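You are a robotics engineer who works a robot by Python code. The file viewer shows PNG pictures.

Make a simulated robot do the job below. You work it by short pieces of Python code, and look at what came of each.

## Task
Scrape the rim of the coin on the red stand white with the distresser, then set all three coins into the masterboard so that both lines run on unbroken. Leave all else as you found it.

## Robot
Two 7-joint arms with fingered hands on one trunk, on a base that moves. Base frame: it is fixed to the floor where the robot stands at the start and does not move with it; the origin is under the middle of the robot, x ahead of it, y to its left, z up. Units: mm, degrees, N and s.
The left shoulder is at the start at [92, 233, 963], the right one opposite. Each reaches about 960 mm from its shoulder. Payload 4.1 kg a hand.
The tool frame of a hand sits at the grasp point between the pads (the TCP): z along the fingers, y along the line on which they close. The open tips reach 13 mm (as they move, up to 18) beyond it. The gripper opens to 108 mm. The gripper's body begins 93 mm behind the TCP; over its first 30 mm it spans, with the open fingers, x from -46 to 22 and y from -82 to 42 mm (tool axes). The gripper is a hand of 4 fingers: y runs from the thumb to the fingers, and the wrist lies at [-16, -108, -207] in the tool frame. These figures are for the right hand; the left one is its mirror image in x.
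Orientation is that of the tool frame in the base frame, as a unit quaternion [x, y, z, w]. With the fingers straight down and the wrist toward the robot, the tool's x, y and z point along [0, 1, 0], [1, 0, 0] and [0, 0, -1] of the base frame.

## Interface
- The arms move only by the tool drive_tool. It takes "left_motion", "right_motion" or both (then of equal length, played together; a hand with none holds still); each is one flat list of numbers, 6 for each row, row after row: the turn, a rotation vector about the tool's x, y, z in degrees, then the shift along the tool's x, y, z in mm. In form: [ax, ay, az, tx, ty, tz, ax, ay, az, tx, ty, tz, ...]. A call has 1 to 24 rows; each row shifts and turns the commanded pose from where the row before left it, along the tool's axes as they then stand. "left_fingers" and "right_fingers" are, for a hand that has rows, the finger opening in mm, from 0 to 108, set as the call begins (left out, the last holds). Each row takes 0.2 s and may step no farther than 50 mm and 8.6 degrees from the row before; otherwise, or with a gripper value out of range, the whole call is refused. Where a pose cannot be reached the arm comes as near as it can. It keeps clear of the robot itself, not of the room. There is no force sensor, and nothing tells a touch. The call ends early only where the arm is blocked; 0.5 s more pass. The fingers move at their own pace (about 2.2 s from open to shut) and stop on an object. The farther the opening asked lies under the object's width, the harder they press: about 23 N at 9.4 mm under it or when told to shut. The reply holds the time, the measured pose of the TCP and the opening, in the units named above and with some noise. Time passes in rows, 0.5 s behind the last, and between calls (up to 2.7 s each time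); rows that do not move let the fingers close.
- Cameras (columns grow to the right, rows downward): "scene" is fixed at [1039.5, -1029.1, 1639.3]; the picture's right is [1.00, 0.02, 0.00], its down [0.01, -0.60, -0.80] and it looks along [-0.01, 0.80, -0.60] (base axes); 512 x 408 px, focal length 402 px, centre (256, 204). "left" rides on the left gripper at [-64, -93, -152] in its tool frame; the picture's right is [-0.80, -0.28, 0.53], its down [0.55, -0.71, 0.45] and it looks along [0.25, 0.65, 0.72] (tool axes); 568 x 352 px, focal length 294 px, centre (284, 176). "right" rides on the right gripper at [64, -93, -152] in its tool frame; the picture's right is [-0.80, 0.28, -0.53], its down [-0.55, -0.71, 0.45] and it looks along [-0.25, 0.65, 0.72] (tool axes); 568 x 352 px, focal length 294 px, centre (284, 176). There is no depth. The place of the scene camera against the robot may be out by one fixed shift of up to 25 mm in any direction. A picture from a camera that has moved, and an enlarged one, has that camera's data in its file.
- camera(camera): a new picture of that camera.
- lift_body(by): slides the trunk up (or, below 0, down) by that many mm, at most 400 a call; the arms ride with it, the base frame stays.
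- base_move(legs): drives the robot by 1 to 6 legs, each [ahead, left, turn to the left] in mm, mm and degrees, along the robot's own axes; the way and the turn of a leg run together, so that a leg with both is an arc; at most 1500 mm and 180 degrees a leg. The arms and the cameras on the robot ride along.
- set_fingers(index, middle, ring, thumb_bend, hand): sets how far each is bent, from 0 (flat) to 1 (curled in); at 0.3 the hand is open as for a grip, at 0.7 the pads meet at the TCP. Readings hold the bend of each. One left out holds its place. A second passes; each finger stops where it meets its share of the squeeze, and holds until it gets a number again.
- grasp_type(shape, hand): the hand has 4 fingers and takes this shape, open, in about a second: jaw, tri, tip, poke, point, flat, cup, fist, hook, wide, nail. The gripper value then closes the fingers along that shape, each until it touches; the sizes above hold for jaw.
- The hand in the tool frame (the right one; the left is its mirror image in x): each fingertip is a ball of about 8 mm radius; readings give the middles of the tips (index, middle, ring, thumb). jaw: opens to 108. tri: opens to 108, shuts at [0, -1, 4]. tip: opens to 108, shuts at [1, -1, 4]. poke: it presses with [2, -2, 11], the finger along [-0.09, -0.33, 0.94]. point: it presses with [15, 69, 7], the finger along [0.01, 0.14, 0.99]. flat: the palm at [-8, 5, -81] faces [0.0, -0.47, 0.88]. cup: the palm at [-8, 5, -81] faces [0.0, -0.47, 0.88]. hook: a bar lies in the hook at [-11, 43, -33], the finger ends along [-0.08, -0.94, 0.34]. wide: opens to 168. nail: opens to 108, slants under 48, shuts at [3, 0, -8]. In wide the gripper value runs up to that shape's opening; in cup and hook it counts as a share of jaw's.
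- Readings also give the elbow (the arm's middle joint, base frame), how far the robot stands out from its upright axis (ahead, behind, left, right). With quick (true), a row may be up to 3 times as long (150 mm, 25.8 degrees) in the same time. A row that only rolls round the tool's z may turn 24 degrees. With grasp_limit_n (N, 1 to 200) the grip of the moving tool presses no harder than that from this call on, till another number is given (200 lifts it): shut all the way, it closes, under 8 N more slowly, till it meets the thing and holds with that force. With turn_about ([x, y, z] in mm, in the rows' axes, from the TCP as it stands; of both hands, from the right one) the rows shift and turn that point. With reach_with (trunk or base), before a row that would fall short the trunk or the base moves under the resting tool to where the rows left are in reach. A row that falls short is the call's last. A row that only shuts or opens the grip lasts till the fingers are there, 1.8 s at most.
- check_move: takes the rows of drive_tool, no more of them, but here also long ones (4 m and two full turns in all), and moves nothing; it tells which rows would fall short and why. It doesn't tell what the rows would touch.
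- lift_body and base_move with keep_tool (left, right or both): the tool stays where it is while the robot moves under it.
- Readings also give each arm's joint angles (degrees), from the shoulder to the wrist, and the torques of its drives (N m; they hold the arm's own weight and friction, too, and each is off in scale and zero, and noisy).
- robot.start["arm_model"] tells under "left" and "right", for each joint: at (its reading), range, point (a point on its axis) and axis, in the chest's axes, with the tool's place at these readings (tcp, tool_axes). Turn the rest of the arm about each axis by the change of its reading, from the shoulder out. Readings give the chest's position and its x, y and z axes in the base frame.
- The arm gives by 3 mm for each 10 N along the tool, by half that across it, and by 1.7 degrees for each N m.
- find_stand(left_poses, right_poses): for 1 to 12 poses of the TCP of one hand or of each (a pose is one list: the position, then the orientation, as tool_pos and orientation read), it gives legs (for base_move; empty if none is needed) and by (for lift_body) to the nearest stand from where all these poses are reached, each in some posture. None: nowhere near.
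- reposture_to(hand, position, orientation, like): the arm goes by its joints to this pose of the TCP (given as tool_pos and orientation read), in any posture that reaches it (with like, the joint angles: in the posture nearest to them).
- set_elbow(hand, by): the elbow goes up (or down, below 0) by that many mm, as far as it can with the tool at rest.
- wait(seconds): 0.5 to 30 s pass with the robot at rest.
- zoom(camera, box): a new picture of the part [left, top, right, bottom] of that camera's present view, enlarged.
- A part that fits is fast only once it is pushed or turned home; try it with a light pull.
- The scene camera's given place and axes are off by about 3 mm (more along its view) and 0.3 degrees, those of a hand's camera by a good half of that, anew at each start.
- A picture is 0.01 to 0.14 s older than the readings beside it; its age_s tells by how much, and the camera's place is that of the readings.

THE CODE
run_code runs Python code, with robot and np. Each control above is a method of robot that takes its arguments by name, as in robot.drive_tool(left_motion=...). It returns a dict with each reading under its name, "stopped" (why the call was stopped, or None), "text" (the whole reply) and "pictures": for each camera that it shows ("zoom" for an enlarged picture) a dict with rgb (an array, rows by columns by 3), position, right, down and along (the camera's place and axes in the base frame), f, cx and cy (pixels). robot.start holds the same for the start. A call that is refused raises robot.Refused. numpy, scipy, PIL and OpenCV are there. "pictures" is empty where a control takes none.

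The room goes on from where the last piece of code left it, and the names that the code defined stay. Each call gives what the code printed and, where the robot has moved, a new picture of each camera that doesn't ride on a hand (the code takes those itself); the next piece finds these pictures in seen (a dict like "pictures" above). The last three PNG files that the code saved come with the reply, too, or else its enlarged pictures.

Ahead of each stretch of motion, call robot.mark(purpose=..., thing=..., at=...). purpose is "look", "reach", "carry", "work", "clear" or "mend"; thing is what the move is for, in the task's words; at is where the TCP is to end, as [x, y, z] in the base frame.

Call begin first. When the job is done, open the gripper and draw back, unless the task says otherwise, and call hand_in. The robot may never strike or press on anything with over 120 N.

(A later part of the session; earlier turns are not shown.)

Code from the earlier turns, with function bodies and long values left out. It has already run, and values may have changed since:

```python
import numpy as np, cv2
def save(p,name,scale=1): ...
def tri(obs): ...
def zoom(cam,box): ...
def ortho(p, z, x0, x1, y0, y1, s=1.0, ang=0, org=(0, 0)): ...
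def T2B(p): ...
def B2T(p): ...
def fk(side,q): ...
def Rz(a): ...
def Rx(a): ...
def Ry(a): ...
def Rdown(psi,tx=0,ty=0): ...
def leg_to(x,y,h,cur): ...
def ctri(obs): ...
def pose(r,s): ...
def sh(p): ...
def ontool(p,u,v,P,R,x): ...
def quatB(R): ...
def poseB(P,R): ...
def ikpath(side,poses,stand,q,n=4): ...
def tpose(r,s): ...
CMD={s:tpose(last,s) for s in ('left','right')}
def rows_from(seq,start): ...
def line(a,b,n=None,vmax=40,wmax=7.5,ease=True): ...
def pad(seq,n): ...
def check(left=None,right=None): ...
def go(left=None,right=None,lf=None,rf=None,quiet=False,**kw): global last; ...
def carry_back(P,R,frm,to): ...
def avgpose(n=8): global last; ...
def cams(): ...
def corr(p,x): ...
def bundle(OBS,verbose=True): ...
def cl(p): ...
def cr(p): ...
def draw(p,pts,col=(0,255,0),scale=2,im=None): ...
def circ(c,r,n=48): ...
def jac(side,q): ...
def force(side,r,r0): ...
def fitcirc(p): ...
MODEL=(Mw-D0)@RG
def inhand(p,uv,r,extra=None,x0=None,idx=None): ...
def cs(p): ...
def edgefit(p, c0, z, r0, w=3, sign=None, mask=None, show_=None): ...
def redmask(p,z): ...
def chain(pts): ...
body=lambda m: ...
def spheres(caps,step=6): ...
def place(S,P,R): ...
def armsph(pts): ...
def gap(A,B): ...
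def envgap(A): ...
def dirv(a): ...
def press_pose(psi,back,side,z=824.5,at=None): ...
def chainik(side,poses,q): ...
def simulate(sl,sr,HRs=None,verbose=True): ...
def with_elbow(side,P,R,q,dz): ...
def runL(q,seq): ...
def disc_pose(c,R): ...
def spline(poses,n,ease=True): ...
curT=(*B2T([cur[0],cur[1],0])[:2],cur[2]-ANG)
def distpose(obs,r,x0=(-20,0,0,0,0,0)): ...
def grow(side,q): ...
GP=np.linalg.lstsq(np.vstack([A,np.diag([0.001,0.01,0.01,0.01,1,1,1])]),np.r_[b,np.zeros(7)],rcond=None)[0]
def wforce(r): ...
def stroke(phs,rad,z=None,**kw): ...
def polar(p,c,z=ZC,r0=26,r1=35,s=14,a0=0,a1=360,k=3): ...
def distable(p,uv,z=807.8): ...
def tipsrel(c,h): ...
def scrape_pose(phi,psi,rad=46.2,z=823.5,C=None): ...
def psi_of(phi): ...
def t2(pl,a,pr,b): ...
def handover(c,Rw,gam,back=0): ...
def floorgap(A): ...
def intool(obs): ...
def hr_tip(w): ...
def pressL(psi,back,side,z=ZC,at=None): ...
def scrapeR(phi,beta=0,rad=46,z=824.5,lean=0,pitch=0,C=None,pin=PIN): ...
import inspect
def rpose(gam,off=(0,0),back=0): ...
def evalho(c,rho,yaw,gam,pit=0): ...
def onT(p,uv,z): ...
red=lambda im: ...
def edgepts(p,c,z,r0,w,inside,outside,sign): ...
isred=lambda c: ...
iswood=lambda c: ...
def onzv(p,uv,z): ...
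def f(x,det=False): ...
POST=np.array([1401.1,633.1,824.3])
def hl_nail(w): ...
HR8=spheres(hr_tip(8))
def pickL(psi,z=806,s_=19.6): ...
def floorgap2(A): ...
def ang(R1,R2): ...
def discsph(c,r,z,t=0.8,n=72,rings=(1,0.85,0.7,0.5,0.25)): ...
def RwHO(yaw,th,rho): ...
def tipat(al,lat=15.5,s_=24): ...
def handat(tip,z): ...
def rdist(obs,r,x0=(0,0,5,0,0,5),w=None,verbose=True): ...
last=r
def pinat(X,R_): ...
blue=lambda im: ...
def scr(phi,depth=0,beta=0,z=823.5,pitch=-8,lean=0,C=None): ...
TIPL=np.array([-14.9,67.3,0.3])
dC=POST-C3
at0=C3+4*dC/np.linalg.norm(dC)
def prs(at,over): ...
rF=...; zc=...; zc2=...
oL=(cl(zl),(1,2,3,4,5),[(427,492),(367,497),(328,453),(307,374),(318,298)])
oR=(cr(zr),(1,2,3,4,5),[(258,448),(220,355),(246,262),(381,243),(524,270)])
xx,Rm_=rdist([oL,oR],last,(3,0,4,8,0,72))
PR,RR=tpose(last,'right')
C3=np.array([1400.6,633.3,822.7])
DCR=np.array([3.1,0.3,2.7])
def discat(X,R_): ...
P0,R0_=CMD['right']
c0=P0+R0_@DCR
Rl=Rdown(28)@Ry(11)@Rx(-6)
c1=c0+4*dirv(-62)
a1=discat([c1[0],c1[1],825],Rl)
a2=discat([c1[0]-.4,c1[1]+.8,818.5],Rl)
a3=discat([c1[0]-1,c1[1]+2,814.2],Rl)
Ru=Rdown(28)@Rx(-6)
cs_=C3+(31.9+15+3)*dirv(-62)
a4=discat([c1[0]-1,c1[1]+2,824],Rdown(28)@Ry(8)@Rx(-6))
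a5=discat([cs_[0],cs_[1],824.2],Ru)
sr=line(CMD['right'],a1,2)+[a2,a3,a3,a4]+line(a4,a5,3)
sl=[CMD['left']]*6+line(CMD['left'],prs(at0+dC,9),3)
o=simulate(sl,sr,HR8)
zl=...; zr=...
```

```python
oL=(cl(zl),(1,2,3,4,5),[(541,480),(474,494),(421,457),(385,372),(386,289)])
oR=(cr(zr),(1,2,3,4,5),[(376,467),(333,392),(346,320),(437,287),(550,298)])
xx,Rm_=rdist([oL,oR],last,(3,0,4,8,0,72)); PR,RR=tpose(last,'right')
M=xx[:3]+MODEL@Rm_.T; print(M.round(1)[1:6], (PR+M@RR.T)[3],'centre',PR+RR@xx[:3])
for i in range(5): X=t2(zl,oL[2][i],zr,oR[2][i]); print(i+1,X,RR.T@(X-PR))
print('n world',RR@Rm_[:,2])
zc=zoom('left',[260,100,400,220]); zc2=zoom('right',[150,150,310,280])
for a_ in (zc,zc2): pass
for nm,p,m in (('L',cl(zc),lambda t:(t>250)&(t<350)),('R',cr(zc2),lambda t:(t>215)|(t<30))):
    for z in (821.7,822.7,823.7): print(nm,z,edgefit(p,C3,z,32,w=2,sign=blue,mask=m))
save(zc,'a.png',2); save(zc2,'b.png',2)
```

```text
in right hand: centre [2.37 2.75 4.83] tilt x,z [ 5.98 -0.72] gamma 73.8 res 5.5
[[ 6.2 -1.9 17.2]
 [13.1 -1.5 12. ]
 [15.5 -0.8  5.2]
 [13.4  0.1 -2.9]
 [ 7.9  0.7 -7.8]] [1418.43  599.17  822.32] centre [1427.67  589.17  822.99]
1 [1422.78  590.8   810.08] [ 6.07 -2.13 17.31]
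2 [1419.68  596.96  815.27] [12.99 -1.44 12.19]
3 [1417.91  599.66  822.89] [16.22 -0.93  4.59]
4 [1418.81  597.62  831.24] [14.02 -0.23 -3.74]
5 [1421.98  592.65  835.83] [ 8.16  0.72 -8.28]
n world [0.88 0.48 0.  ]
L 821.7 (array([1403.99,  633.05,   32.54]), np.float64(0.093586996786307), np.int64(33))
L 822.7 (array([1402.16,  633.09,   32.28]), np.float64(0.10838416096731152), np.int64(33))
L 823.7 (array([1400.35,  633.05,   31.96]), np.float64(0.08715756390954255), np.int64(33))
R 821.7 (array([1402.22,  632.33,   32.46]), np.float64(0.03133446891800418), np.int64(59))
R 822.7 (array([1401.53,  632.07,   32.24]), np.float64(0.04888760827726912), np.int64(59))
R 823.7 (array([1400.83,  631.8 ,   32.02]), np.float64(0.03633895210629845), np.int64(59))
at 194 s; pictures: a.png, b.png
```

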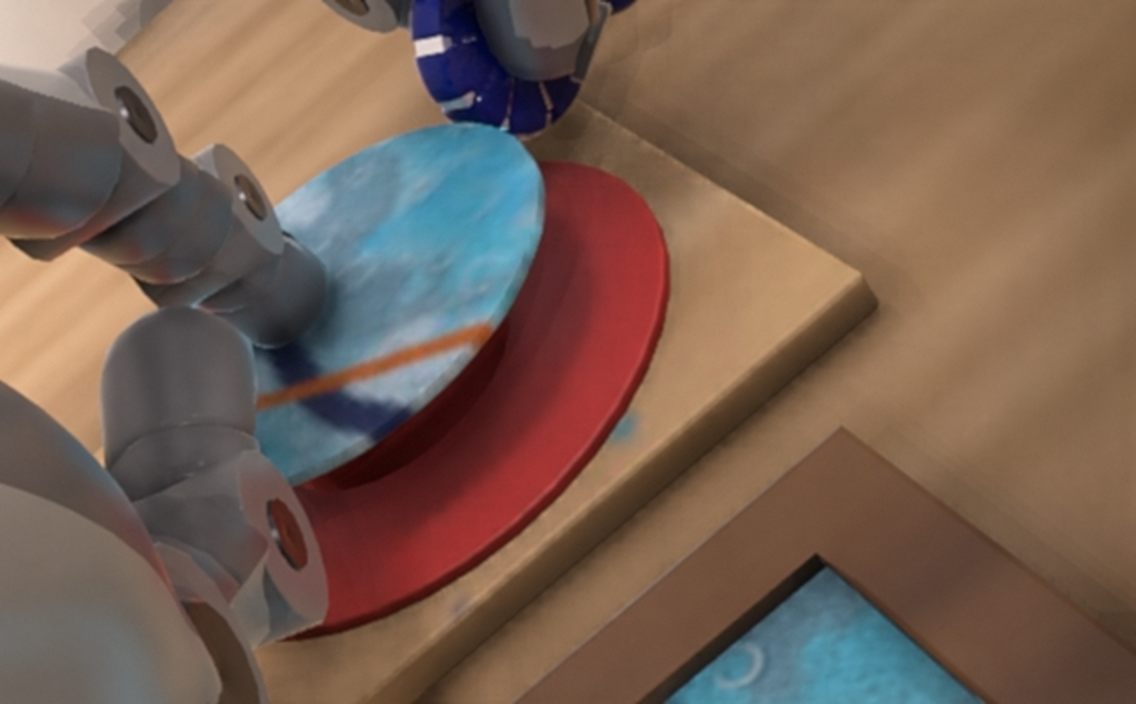

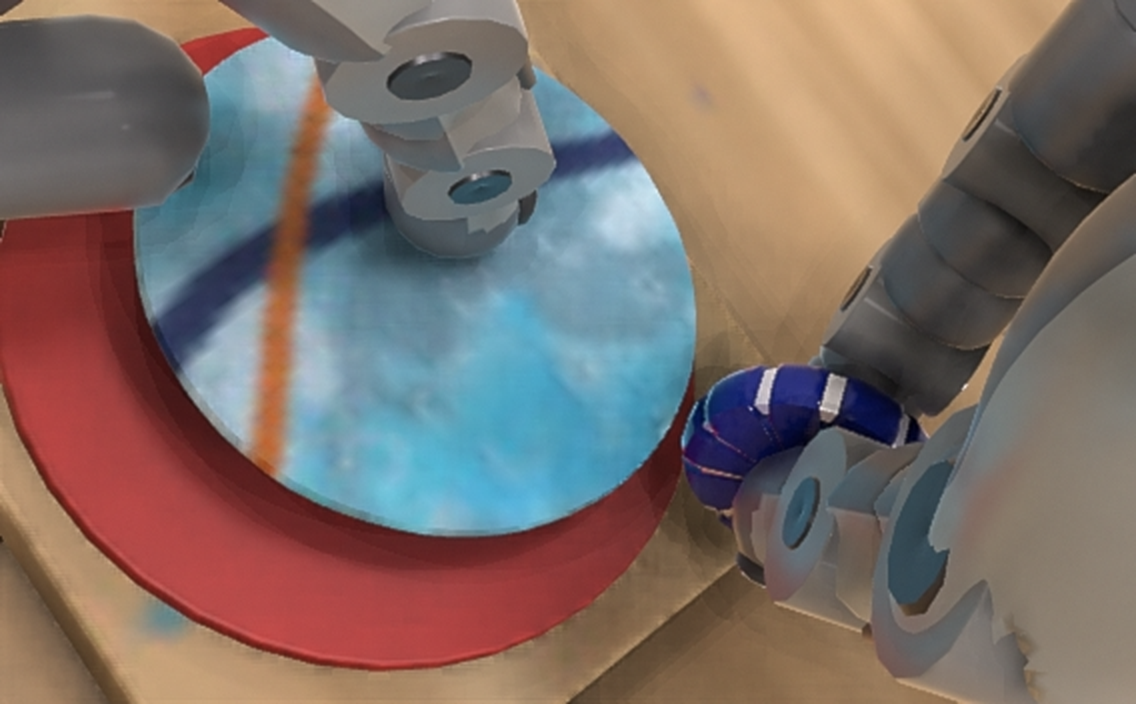

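```python
C3=np.array([1401.5,632.5,823.1]); NOTCH=np.array([16.5,2.0,5.2]); RC=32.1
def scr(phi,depth=0,beta=0,z=821.7,pitch=-6,lean=0,C=None):
    C=C3 if C is None else C
    R_=Rdown(phi+90+beta)@Ry(lean)@Rx(pitch); c=C+(RC-depth)*dirv(phi); c[2]=z
    return c-R_@NOTCH,R_
print(scr(-62,-4.3)[0],CMD['right'][0])
robot.mark(purpose='work',thing='rim of the coin on the red stand',at=list(T2B(scr(-62,1.5)[0])))
rF=last
r=go(right=[scr(-62,-1),scr(-62,1.0),scr(-62,2.0)]); print(r['right_fingertips'],force('right',r,rF))
zl=zoom('left',[285,75,365,145]); zr=zoom('right',[225,195,305,265]); save(zl,'a.png',2); save(zr,'b.png',2)
```

```text
[1424.1   584.6   826.66] [1424.97  586.23  826.85]
{'time': 194.7, 'stopped': None}
left T [1341.06  665.42  810.4 ] psi -12.1 z [ 25.6  -5.9 -96.5] w 0.3 q [ 16.  22. -32. 111.  25. -58.   5.] elbow [861. 726. 893.]
right T [1422.02  589.28  826.6 ] psi 28.0 z [  9.6   4.6 -99.4] w 1.4 q [ 54.  30. -79. 102.  14. -78.  90.] elbow [1358.  178. 1044.]
right err [ 0.88 -0.88 -0.06] [-0.15 -0.19 -0.01]
[[2.5, 4.4, 1.8], [-9.2, -1.8, -63.2], [-26.4, -4.2, -70.9], [1.0, -7.3, 2.0]] [ 2.17 -3.46 -0.53]
at 195 s; pictures: scene, a.png, b.png
```

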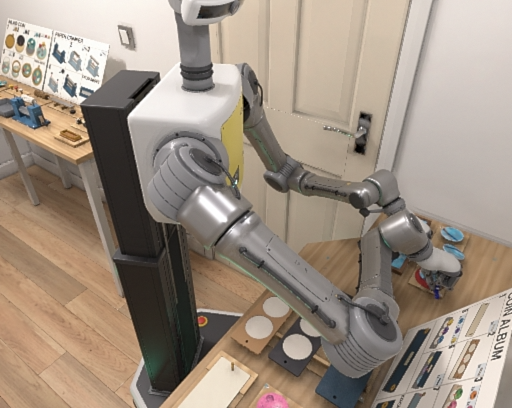

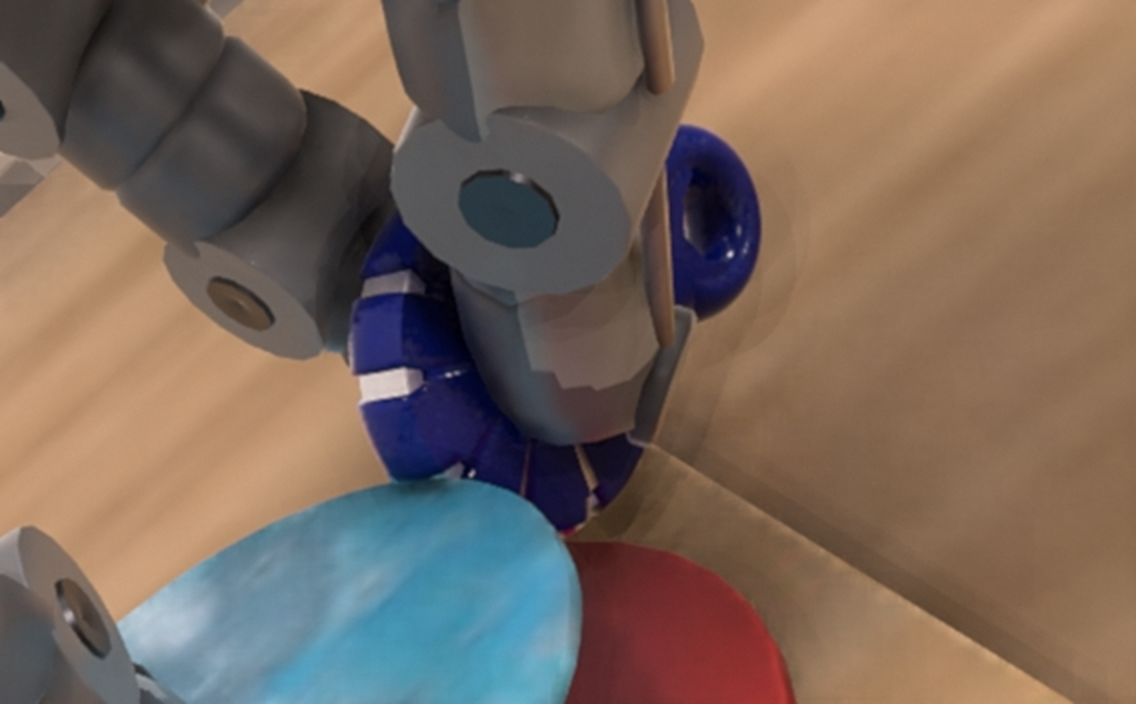

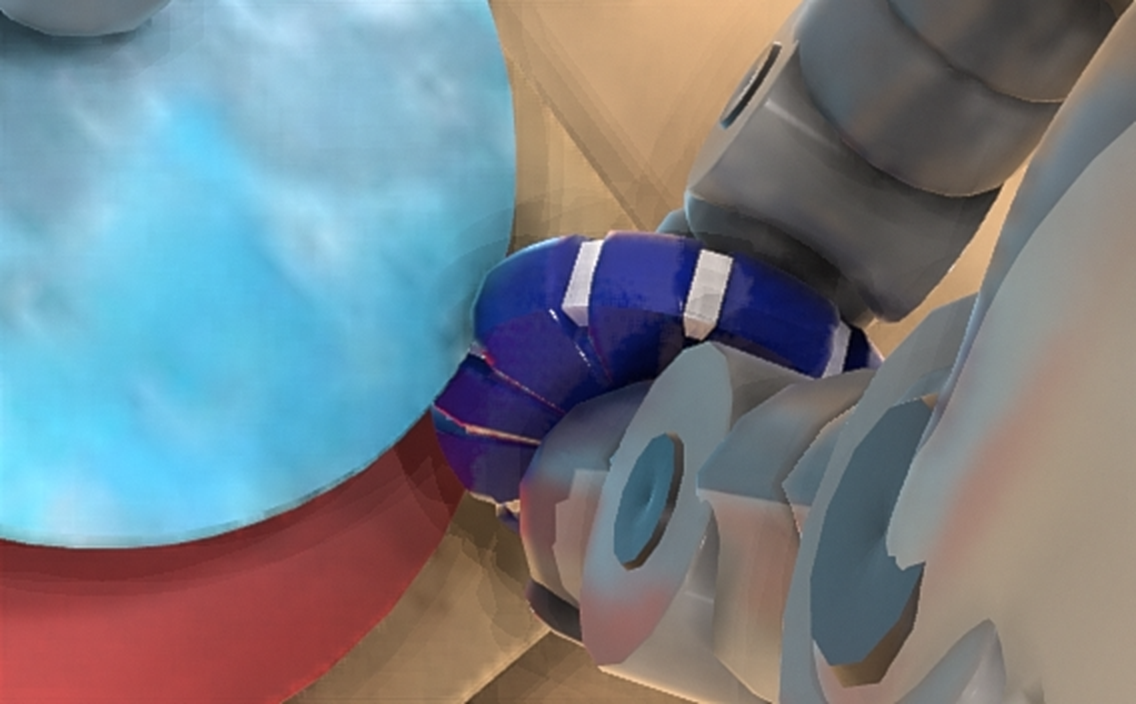

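```python
print(force('left',last,rF),last['chest position'])
def arc(p0,p1,depth,step=7,**k):
    n=int(np.ceil(abs(p1-p0)/step)); return [scr(p,depth,**k) for p in np.linspace(p0,p1,n+1)[1:]]
seq=arc(-62,-27,2.5)
o=simulate([CMD['left']],seq,HR8)
r=go(right=seq,left=[CMD['left']]); print(r['right_fingertips'],force('right',r,rF),force('left',r,rF))
zl=zoom('left',[250,75,370,175]); zr=zoom('right',[180,190,310,290]); save(zl,'a.png',2); save(zr,'b.png',2)
zs=zoom('scene',[415,262,450,295]); save(zs,'c.png',2)
```

```text
[-0.74  0.01  1.44] [872.4, -219.0, 1229.7]
hands, Lwall, Lposter, Rwall, Rposter, eL, eR, Lelbow v,z, Relbow z, q6L, q6R
[[  32  131  192  146   95    0    0  728  890 1055  -59  -71]
 [  32  131  192  139   88    0    0  728  890 1065  -59  -64]
 [  31  131  192  134   79    0    0  728  890 1076  -59  -57]
 [  31  131  192  129   72    0    0  728  890 1088  -59  -49]
 [  30  131  192  125   57    0    0  728  890 1102  -59  -42]]
{'time': 197.0, 'stopped': None}
left T [1341.13  666.55  809.8 ] psi -11.9 z [ 25.6  -5.9 -96.5] w 0.3 q [ 16.  22. -31. 111.  25. -58.   5.] elbow [860. 726. 892.]
right T [1442.84  610.02  827.5 ] psi 63.0 z [  5.    9.1 -99.5] w 1.8 q [ 60.  37. -84.  97.  27. -43.  61.] elbow [1383.  156. 1101.]
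left err [0.19 1.35 4.19] [-0.53 -1.16  0.07]
right err [1.41 0.7  0.84] [-0.1  -0.15 -0.06]
[[1.7, 4.0, 2.4], [-9.2, -1.8, -63.2], [-26.4, -4.2, -70.9], [1.0, -7.3, 2.0]] [-1.31 -2.39 -0.57] [-1.6   1.02  3.37]
at 197 s; pictures: scene, a.png, b.png, c.png
```

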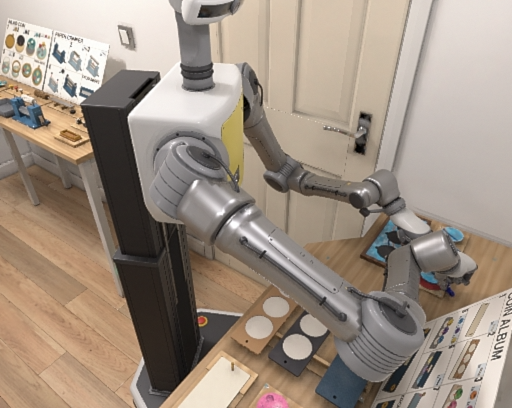

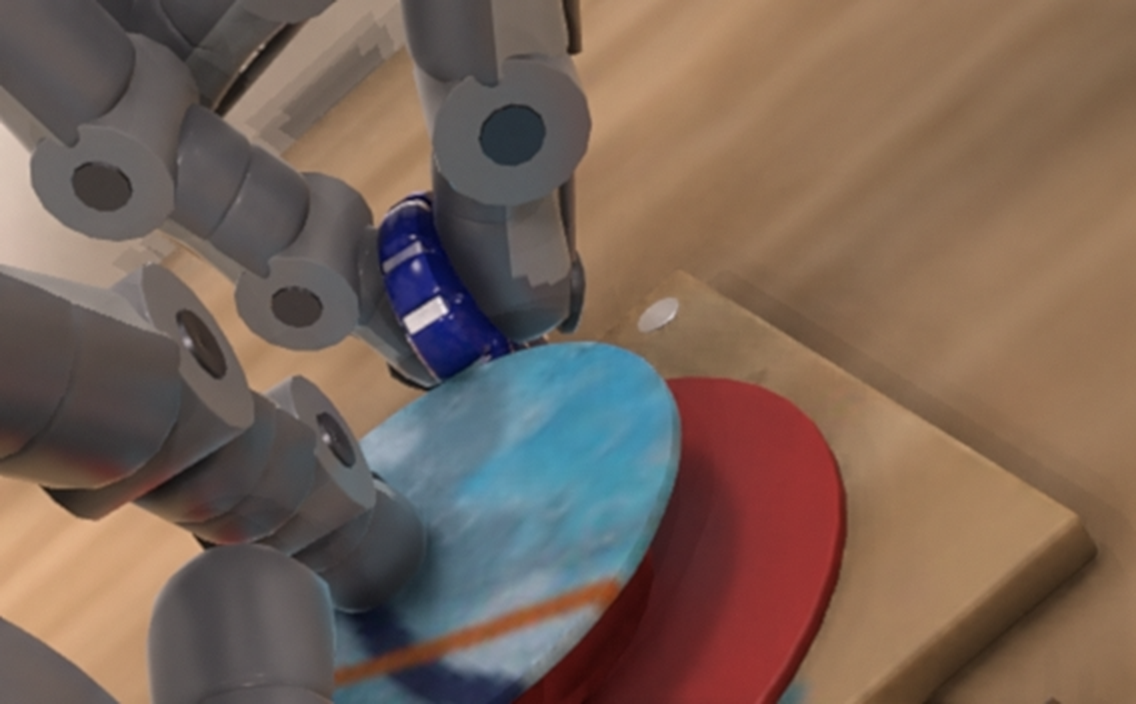

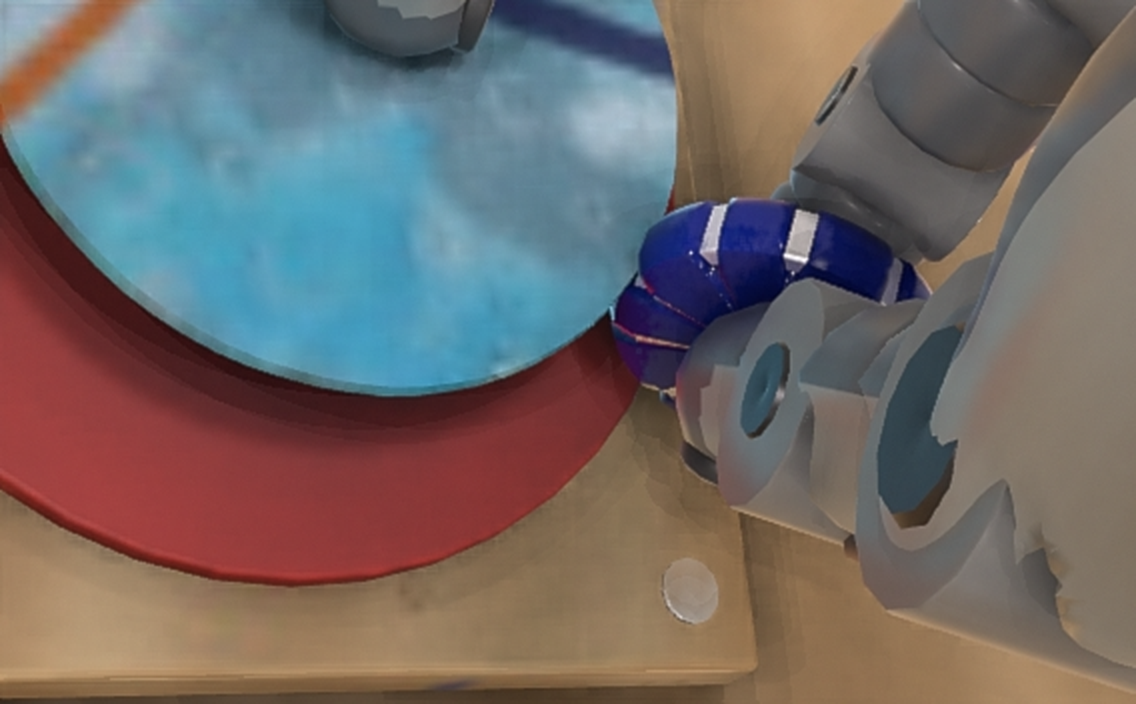

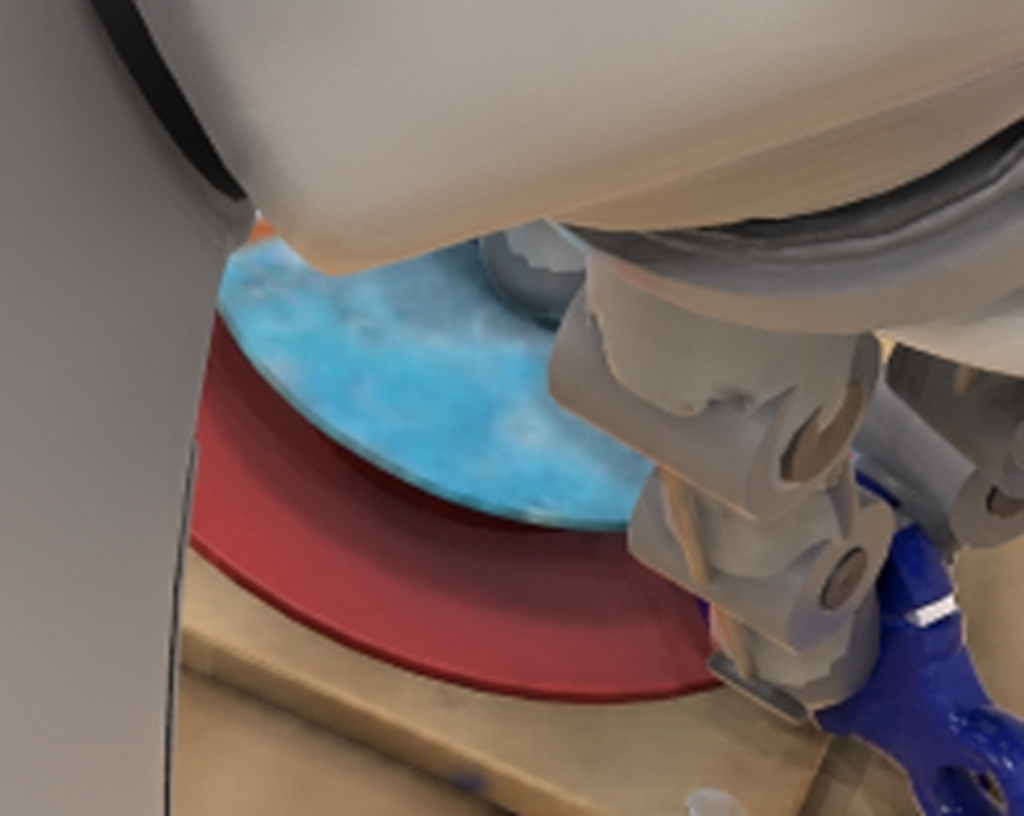

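```python
print(GP)
GPR=GP.copy(); GPR[1]*=-1
def tq(r): return np.array(r['right_joint torques'])[4:]-grow('right',r['right_joint angles'])@GPR
OFFR=tq(rF); print(OFFR,tq(last))
def rforce(r,off=None):
    q=r['right_joint angles']; J=jac('right',q); p,R,_=fk('right',q); d=R@NOTCH/1000
    Jv=J[:3]+np.cross(J[3:].T,d).T; dt=tq(r)-(OFFR if off is None else off)
    Jt=(R.T@Jv)[:2,4:]
    return np.round(np.linalg.lstsq(Jt.T,-dt,rcond=None)[0],1),dt.round(2),Jt.round(2).tolist()
print(rforce(last))
zr=zoom('right',[235,195,325,270]); save(zr,'a.png',2)
z3=zoom('right',[205,235,275,275]); save(z3,'b.png',2)
```

```text
[10.44  0.13 -0.41  0.46  0.    0.08 -0.  ]
[-0.25  0.06  0.02] [-0.17  0.13  0.07]
(array([-0.6,  0.4]), array([0.08, 0.07, 0.05]), [[0.06, 0.21, 0.04], [-0.11, 0.08, 0.03]])
at 197 s; pictures: a.png, b.png
```

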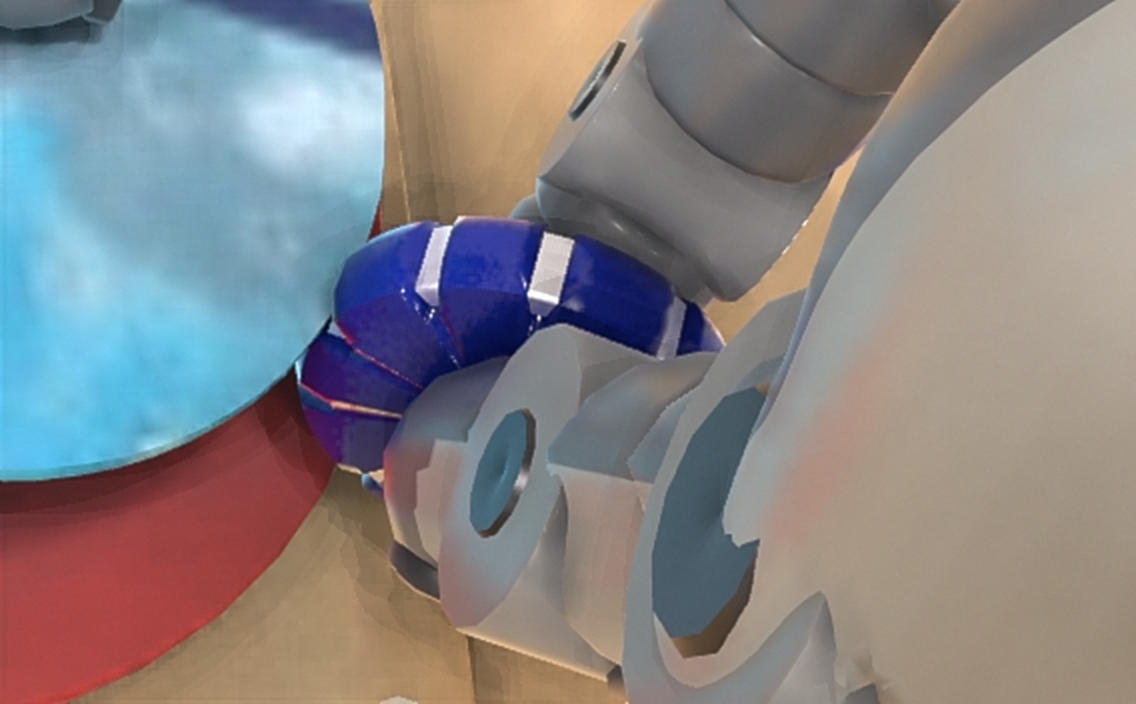

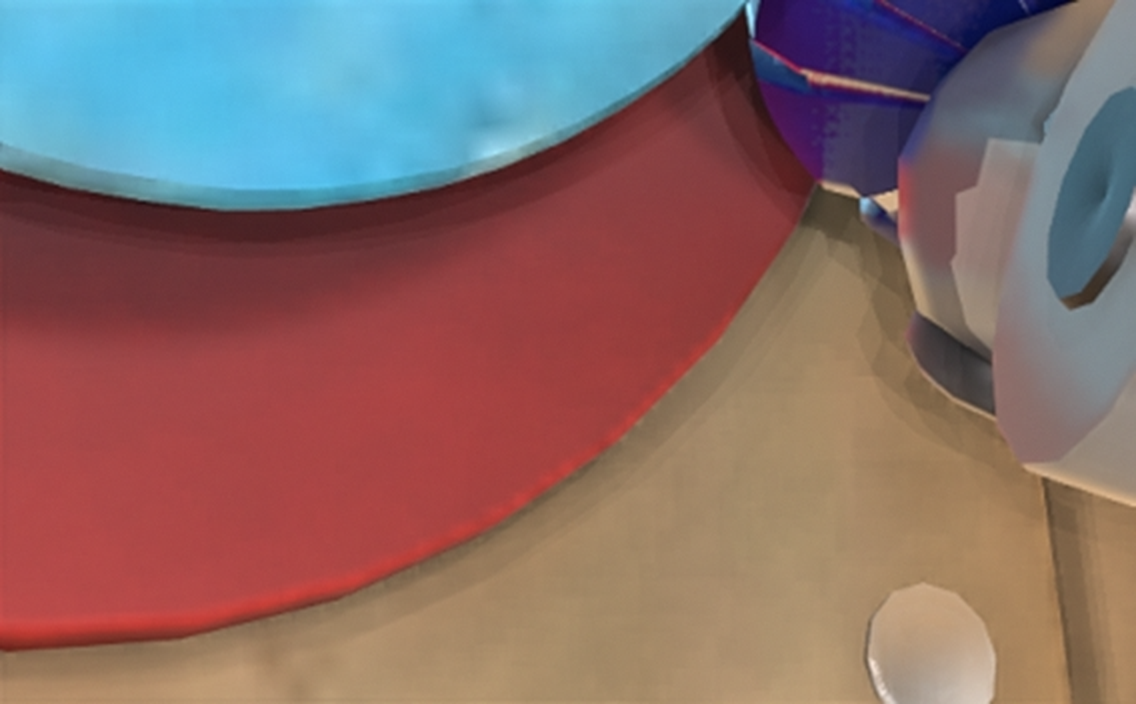

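```python
def coinR(mask=lambda t:(t>200)|(t<40),z=823.1,box=(140,150,320,290)):
    p=zoom('right',list(box)); return edgefit(cr(p),C3,z,32,w=3,sign=blue,mask=mask),p
print(coinR(lambda t:((t>215)&(t<320))|(t>350)|(t<30))[0])
r=go(right=[scr(-27,4),scr(-27,5)],left=[CMD['left']]); print(r['right_fingertips'],rforce(r),force('right',r,rF))
print(coinR(lambda t:((t>215)&(t<320))|(t>350)|(t<30))[0])
zr=zoom('right',[235,195,325,270]); save(zr,'a.png',2); zl=zoom('left',[270,90,330,140]); save(zl,'b.png',2)
```

```text
(array([1400.71,  635.27,   32.09]), np.float64(0.05138289542411911), np.int64(49))
{'time': 197.9, 'stopped': None}
left T [1340.91  666.52  809.8 ] psi -11.7 z [ 25.6  -5.9 -96.5] w 103.7 q [ 16.  22. -31. 111.  25. -58.   5.] elbow [860. 726. 892.]
right T [1441.16  608.75  826.6 ] psi 62.8 z [  5.2   8.9 -99.5] w 2.1 q [ 60.  37. -84.  97.  27. -43.  62.] elbow [1380.  154. 1101.]
left err [-0.04  1.32  4.19] [-0.54 -1.15  0.17]
right err [ 1.97 -1.7  -0.06] [-0.2  -0.26 -0.23]
[[1.7, 4.0, 2.4], [-9.2, -1.8, -63.2], [-26.4, -4.2, -70.9], [1.0, -7.3, 2.0]] (array([-3.4,  1. ]), array([0.33, 0.61, 0.15]), [[0.06, 0.21, 0.04], [-0.11, 0.08, 0.03]]) [ 0.46 -7.19  1.6 ]
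(array([1397.77,  633.8 ,   32.17]), np.float64(0.053493776773741786), np.int64(49))
at 198 s; pictures: scene, a.png, b.png
```

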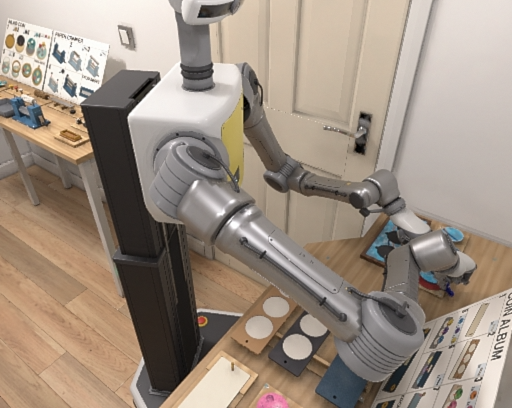

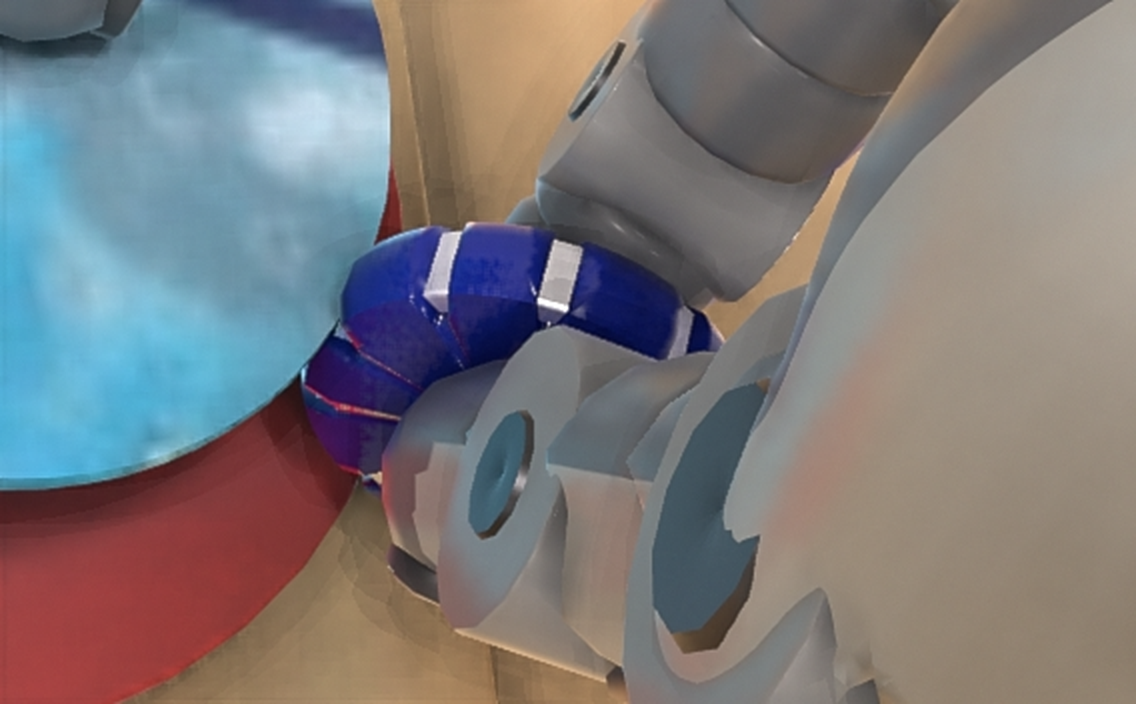

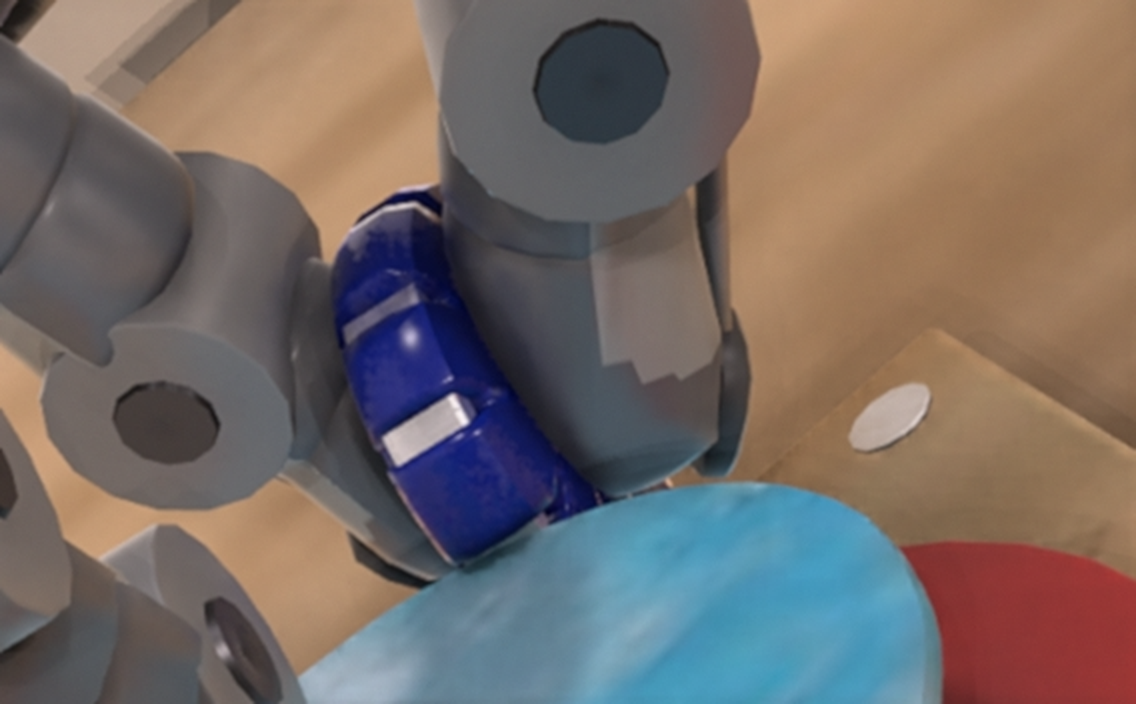

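```python
seq=arc(-27,-72,5)
o=simulate([CMD['left']],seq[-2:],HR8)
r=go(right=seq,left=[CMD['left']],grasp_limit_n=23); print(r['right_fingertips'],rforce(r),force('right',r,rF))
c_,p_=coinR(lambda t:((t>200)&(t<275))|(t>315)|(t<30)); print(c_); save(p_,'c.png',2)
zr=zoom('right',[235,195,325,270]); save(zr,'a.png',2); zl=zoom('left',[270,90,370,170]); save(zl,'b.png',2)
```

```text
hands, Lwall, Lposter, Rwall, Rposter, eL, eR, Lelbow v,z, Relbow z, q6L, q6R
[[  30  131  192  158   98    0    0  728  890 1042  -59  -81]
 [  29  131  192  164  100    0    0  728  890 1033  -59  -87]]
{'time': 199.8, 'stopped': None}
left T [1343.11  665.61  810.3 ] psi -12.0 z [ 25.7  -6.2 -96.5] w 103.7 q [ 16.  22. -31. 111.  25. -58.   5.] elbow [858. 729. 887.]
right T [1414.08  590.25  826.8 ] psi 18.1 z [ 10.1   2.9 -99.5] w 0.9 q [ 53.  26. -78. 101.  13. -88.  97.] elbow [1345.  199. 1031.]
left err [2.17 0.4  4.69] [-0.66 -1.19 -0.1 ]
right err [1.51 0.   0.14] [-0.18 -0.07  0.05]
[[1.7, 4.0, 2.4], [-9.2, -1.8, -63.2], [-26.4, -4.2, -70.9], [1.8, -5.9, 1.7]] (array([-1.8,  1. ]), array([0.14, 0.46, 0.16]), [[-0.03, 0.23, 0.04], [-0.17, -0.04, 0.03]]) [ 3.16 -7.23  2.68]
(array([1401.6 ,  628.34,   29.49]), np.float64(0.7125566933467784), np.int64(50))
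at 200 s; pictures: scene, c.png, a.png, b.png
```

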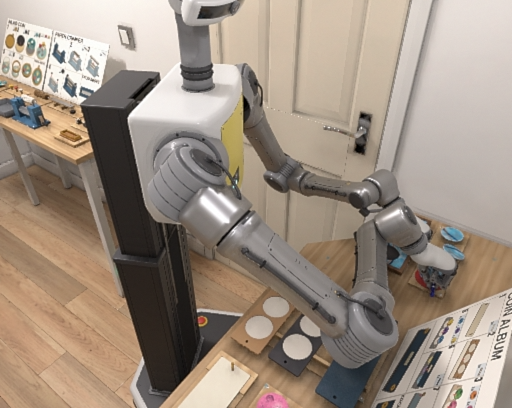

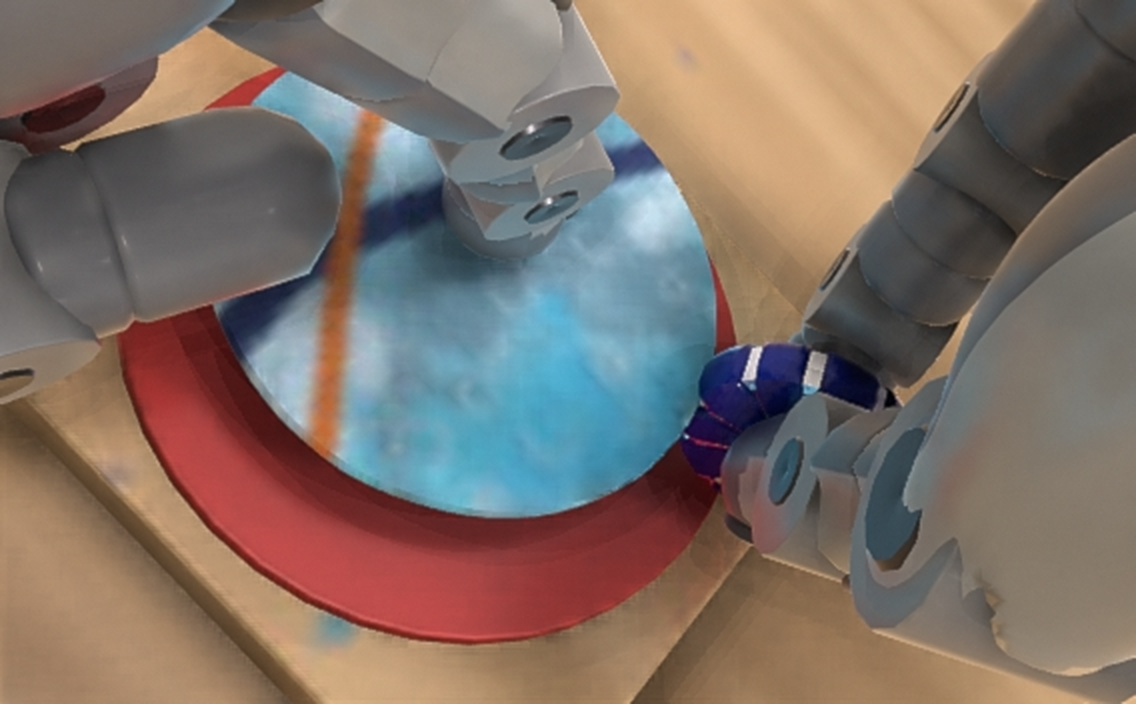

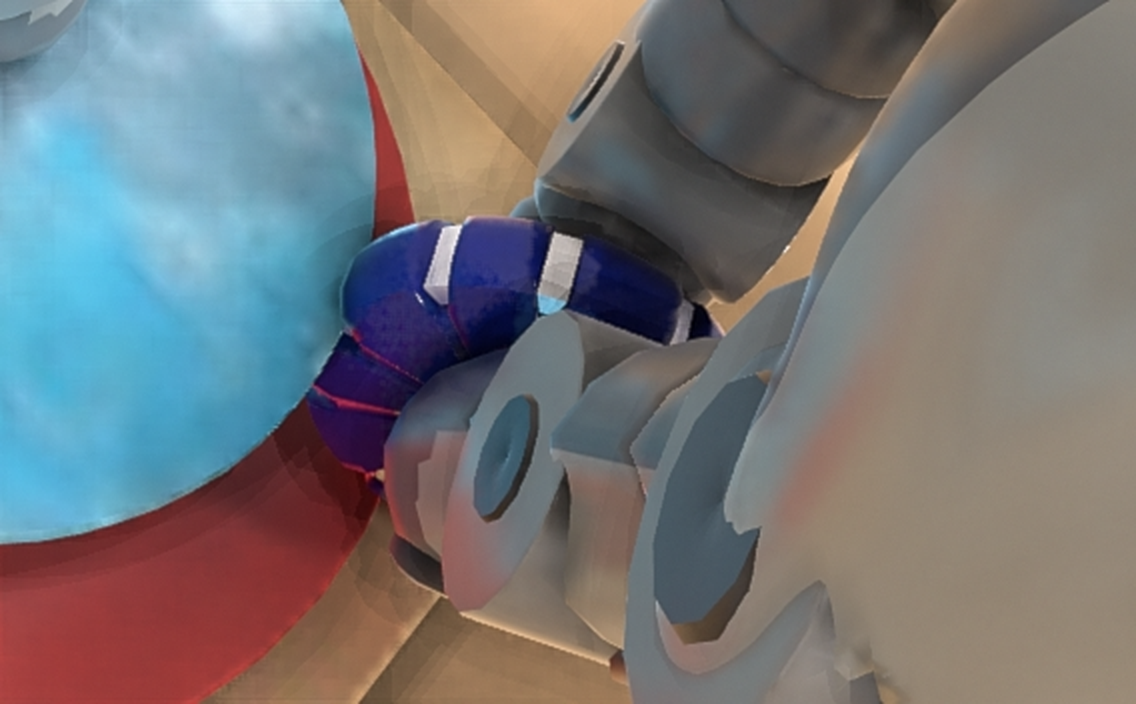

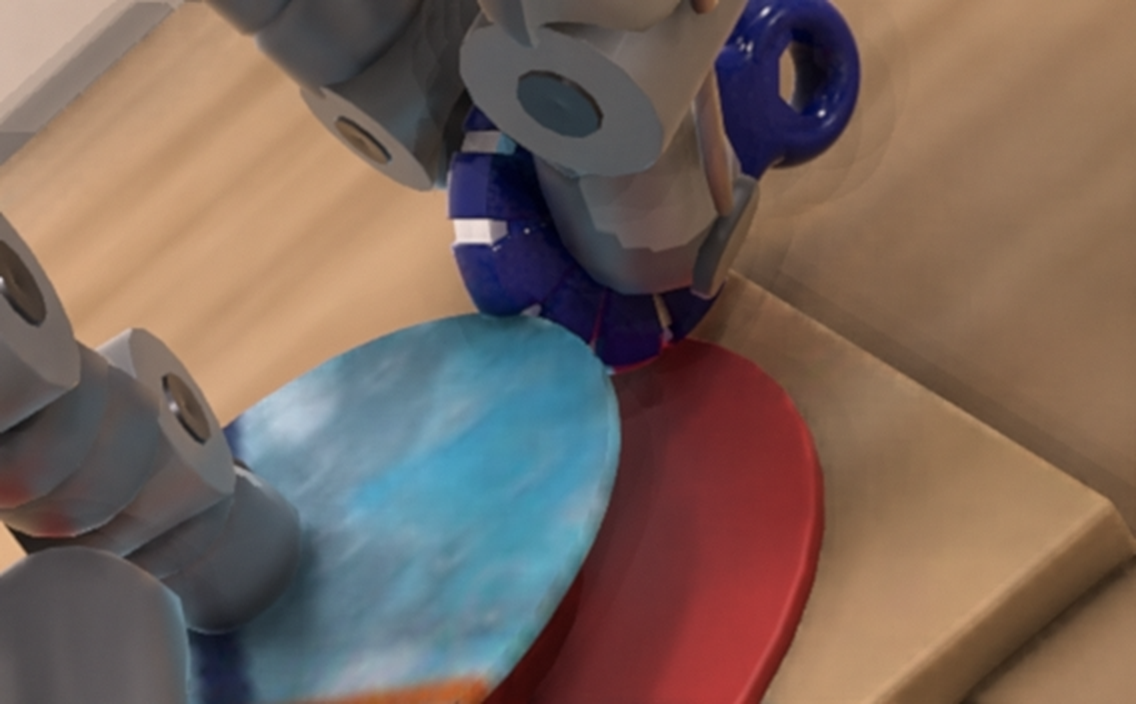

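```python
z1=zoom('left',[295,105,345,140]); save(z1,'a.png',2); z2=zoom('right',[240,215,290,250]); save(z2,'b.png',2)
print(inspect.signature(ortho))
print(edgefit(cr(p_),(1400,636),823.1,32,w=3,sign=blue,mask=lambda t:((t>195)&(t<275))|(t>315)|(t<30)))
```

```text
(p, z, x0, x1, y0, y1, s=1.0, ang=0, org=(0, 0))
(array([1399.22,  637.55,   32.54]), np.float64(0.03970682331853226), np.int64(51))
at 200 s; pictures: a.png, b.png
```

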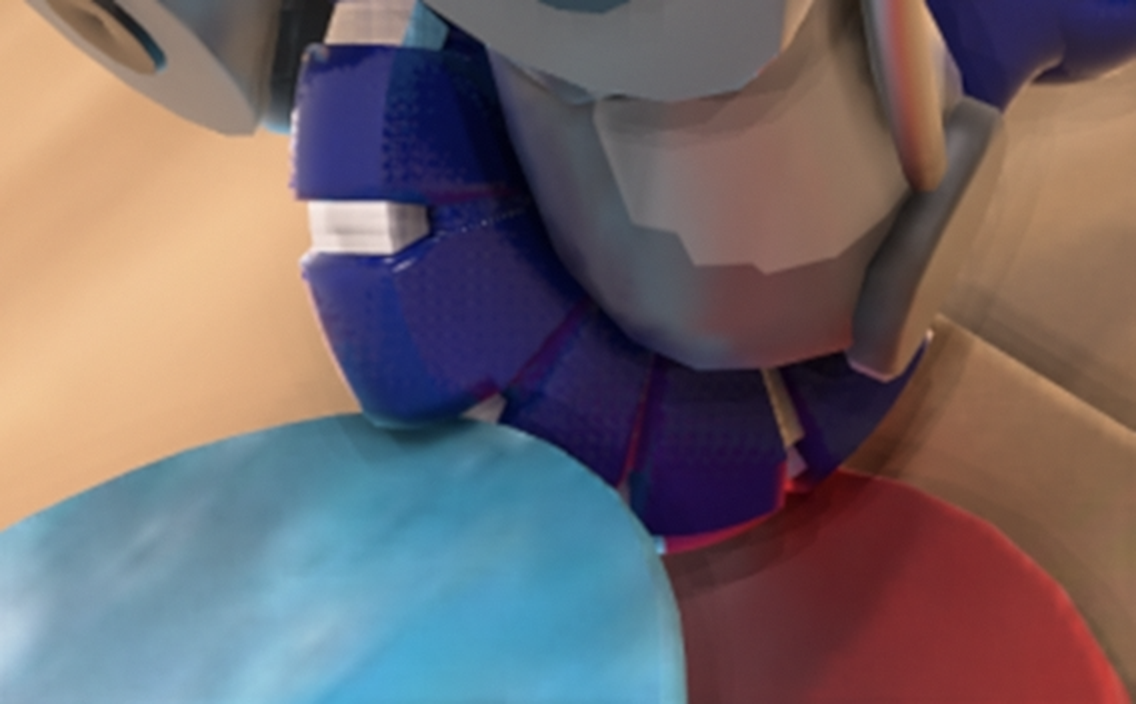

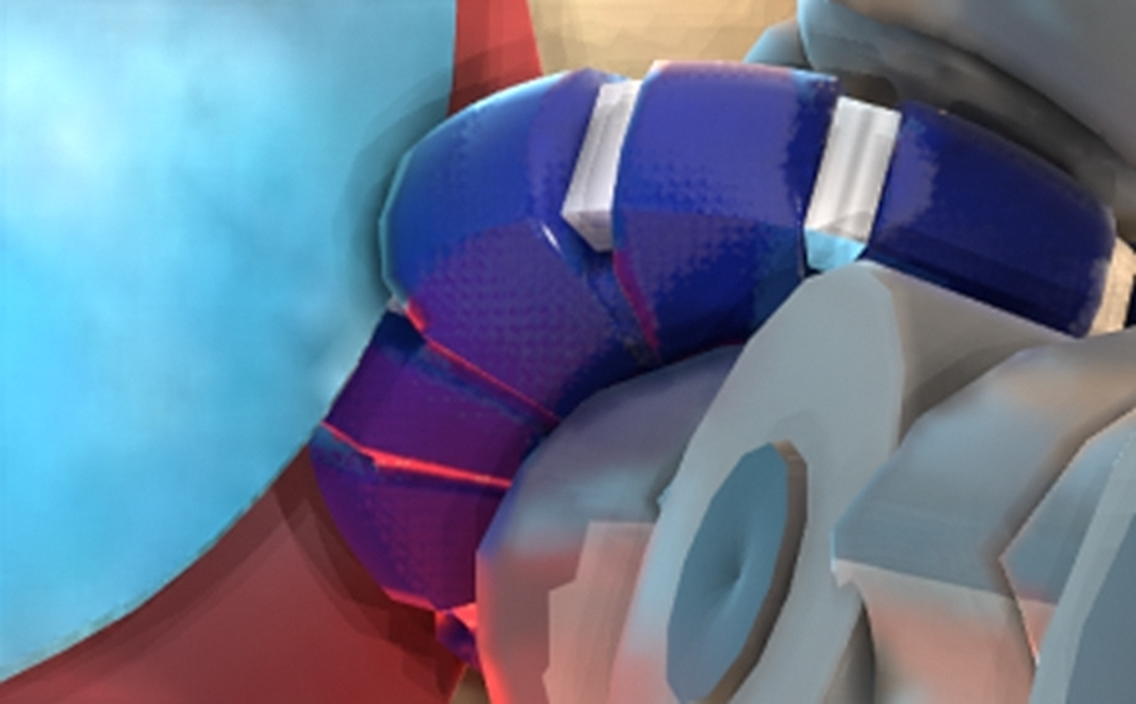

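```python
def lforce(r,r0):
    q=r['left_joint angles']; J=jac('left',q); p,R,_=fk('left',q); d=R@TIPL/1000
    Jv=J[:3]+np.cross(J[3:].T,d).T; dt=np.array(r['left_joint torques'])-np.array(r0['left_joint torques'])
    W=np.array([1,1,1,1,4,4,4.])
    return (Rz(curT[2])@np.linalg.lstsq(Jv.T*W[:,None],-dt*W,rcond=None)[0]).round(1)
def lwrist(r):
    q=r['left_joint angles']; J=jac('left',q); p,R,_=fk('left',q); d=R@TIPL/1000
    Jv=J[:3]+np.cross(J[3:].T,d).T; dt=np.array(r['left_joint torques'])[4:]-grow('left',q)@GP
    return dt.round(2),(Rz(curT[2])@Jv)[:,4:].round(2).tolist()
print(lwrist(last))
C3=np.array([1399.8,636.3,823.1]); atL=at0+dC
sl=[prs(atL+[0,1,0],13),prs(atL+[0,1,0],17)]
seq=[scr(-72,2.5),scr(-72,4)]
for k in range(3): seq+=arc(-72,-48,4.5,step=8)+arc(-48,-72,4.5,step=8)
rA=last
r=go(right=seq,left=sl); print(r['right_fingertips'],rforce(r)[:2],lforce(r,rA),lwrist(r)[0])
p_=zoom('right',[140,150,320,290]); print(edgefit(cr(p_),C3,823.1,32,w=3,sign=blue,mask=lambda t:((t>195)&(t<275))|(t>315)|(t<30))); save(p_,'c.png',2)
zr=zoom('right',[235,195,325,270]); save(zr,'a.png',2); zl=zoom('left',[270,90,370,170]); save(zl,'b.png',2)
```

```text
(array([ 0.62, -2.27, -0.23]), [[-0.04, 0.14, 0.02], [-0.21, -0.05, 0.01], [-0.05, 0.23, 0.02]])
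{'time': 204.3, 'stopped': None}
left T [1342.38  668.26  808.5 ] psi -11.5 z [ 28.1  -6.7 -95.7] w 0.1 q [ 15.  22. -31. 110.  24. -56.   5.] elbow [854. 725. 890.]
right T [1410.99  592.98  826.7 ] psi 17.7 z [ 10.    3.3 -99.4] w 0.6 q [ 53.  25. -77. 100.  13. -88.  96.] elbow [1342.  201. 1030.]
left err [ 1.44  2.06 10.89] [-1.11 -2.6   0.38]
right err [-0.03 -0.59  0.04] [ 0.08 -0.02 -0.26]
[[1.6, 4.8, 4.2], [-9.2, -1.8, -63.2], [-26.4, -4.2, -70.9], [1.0, -7.3, 2.1]] (array([-4.7,  0.9]), array([0.04, 1.14, 0.25])) [-3.7  3.1 12.8] [ 1.8  -4.73 -0.64]
(array([1397.71,  639.58,   32.07]), np.float64(0.05051094820326085), np.int64(51))
at 204 s; pictures: scene, c.png, a.png, b.png
```

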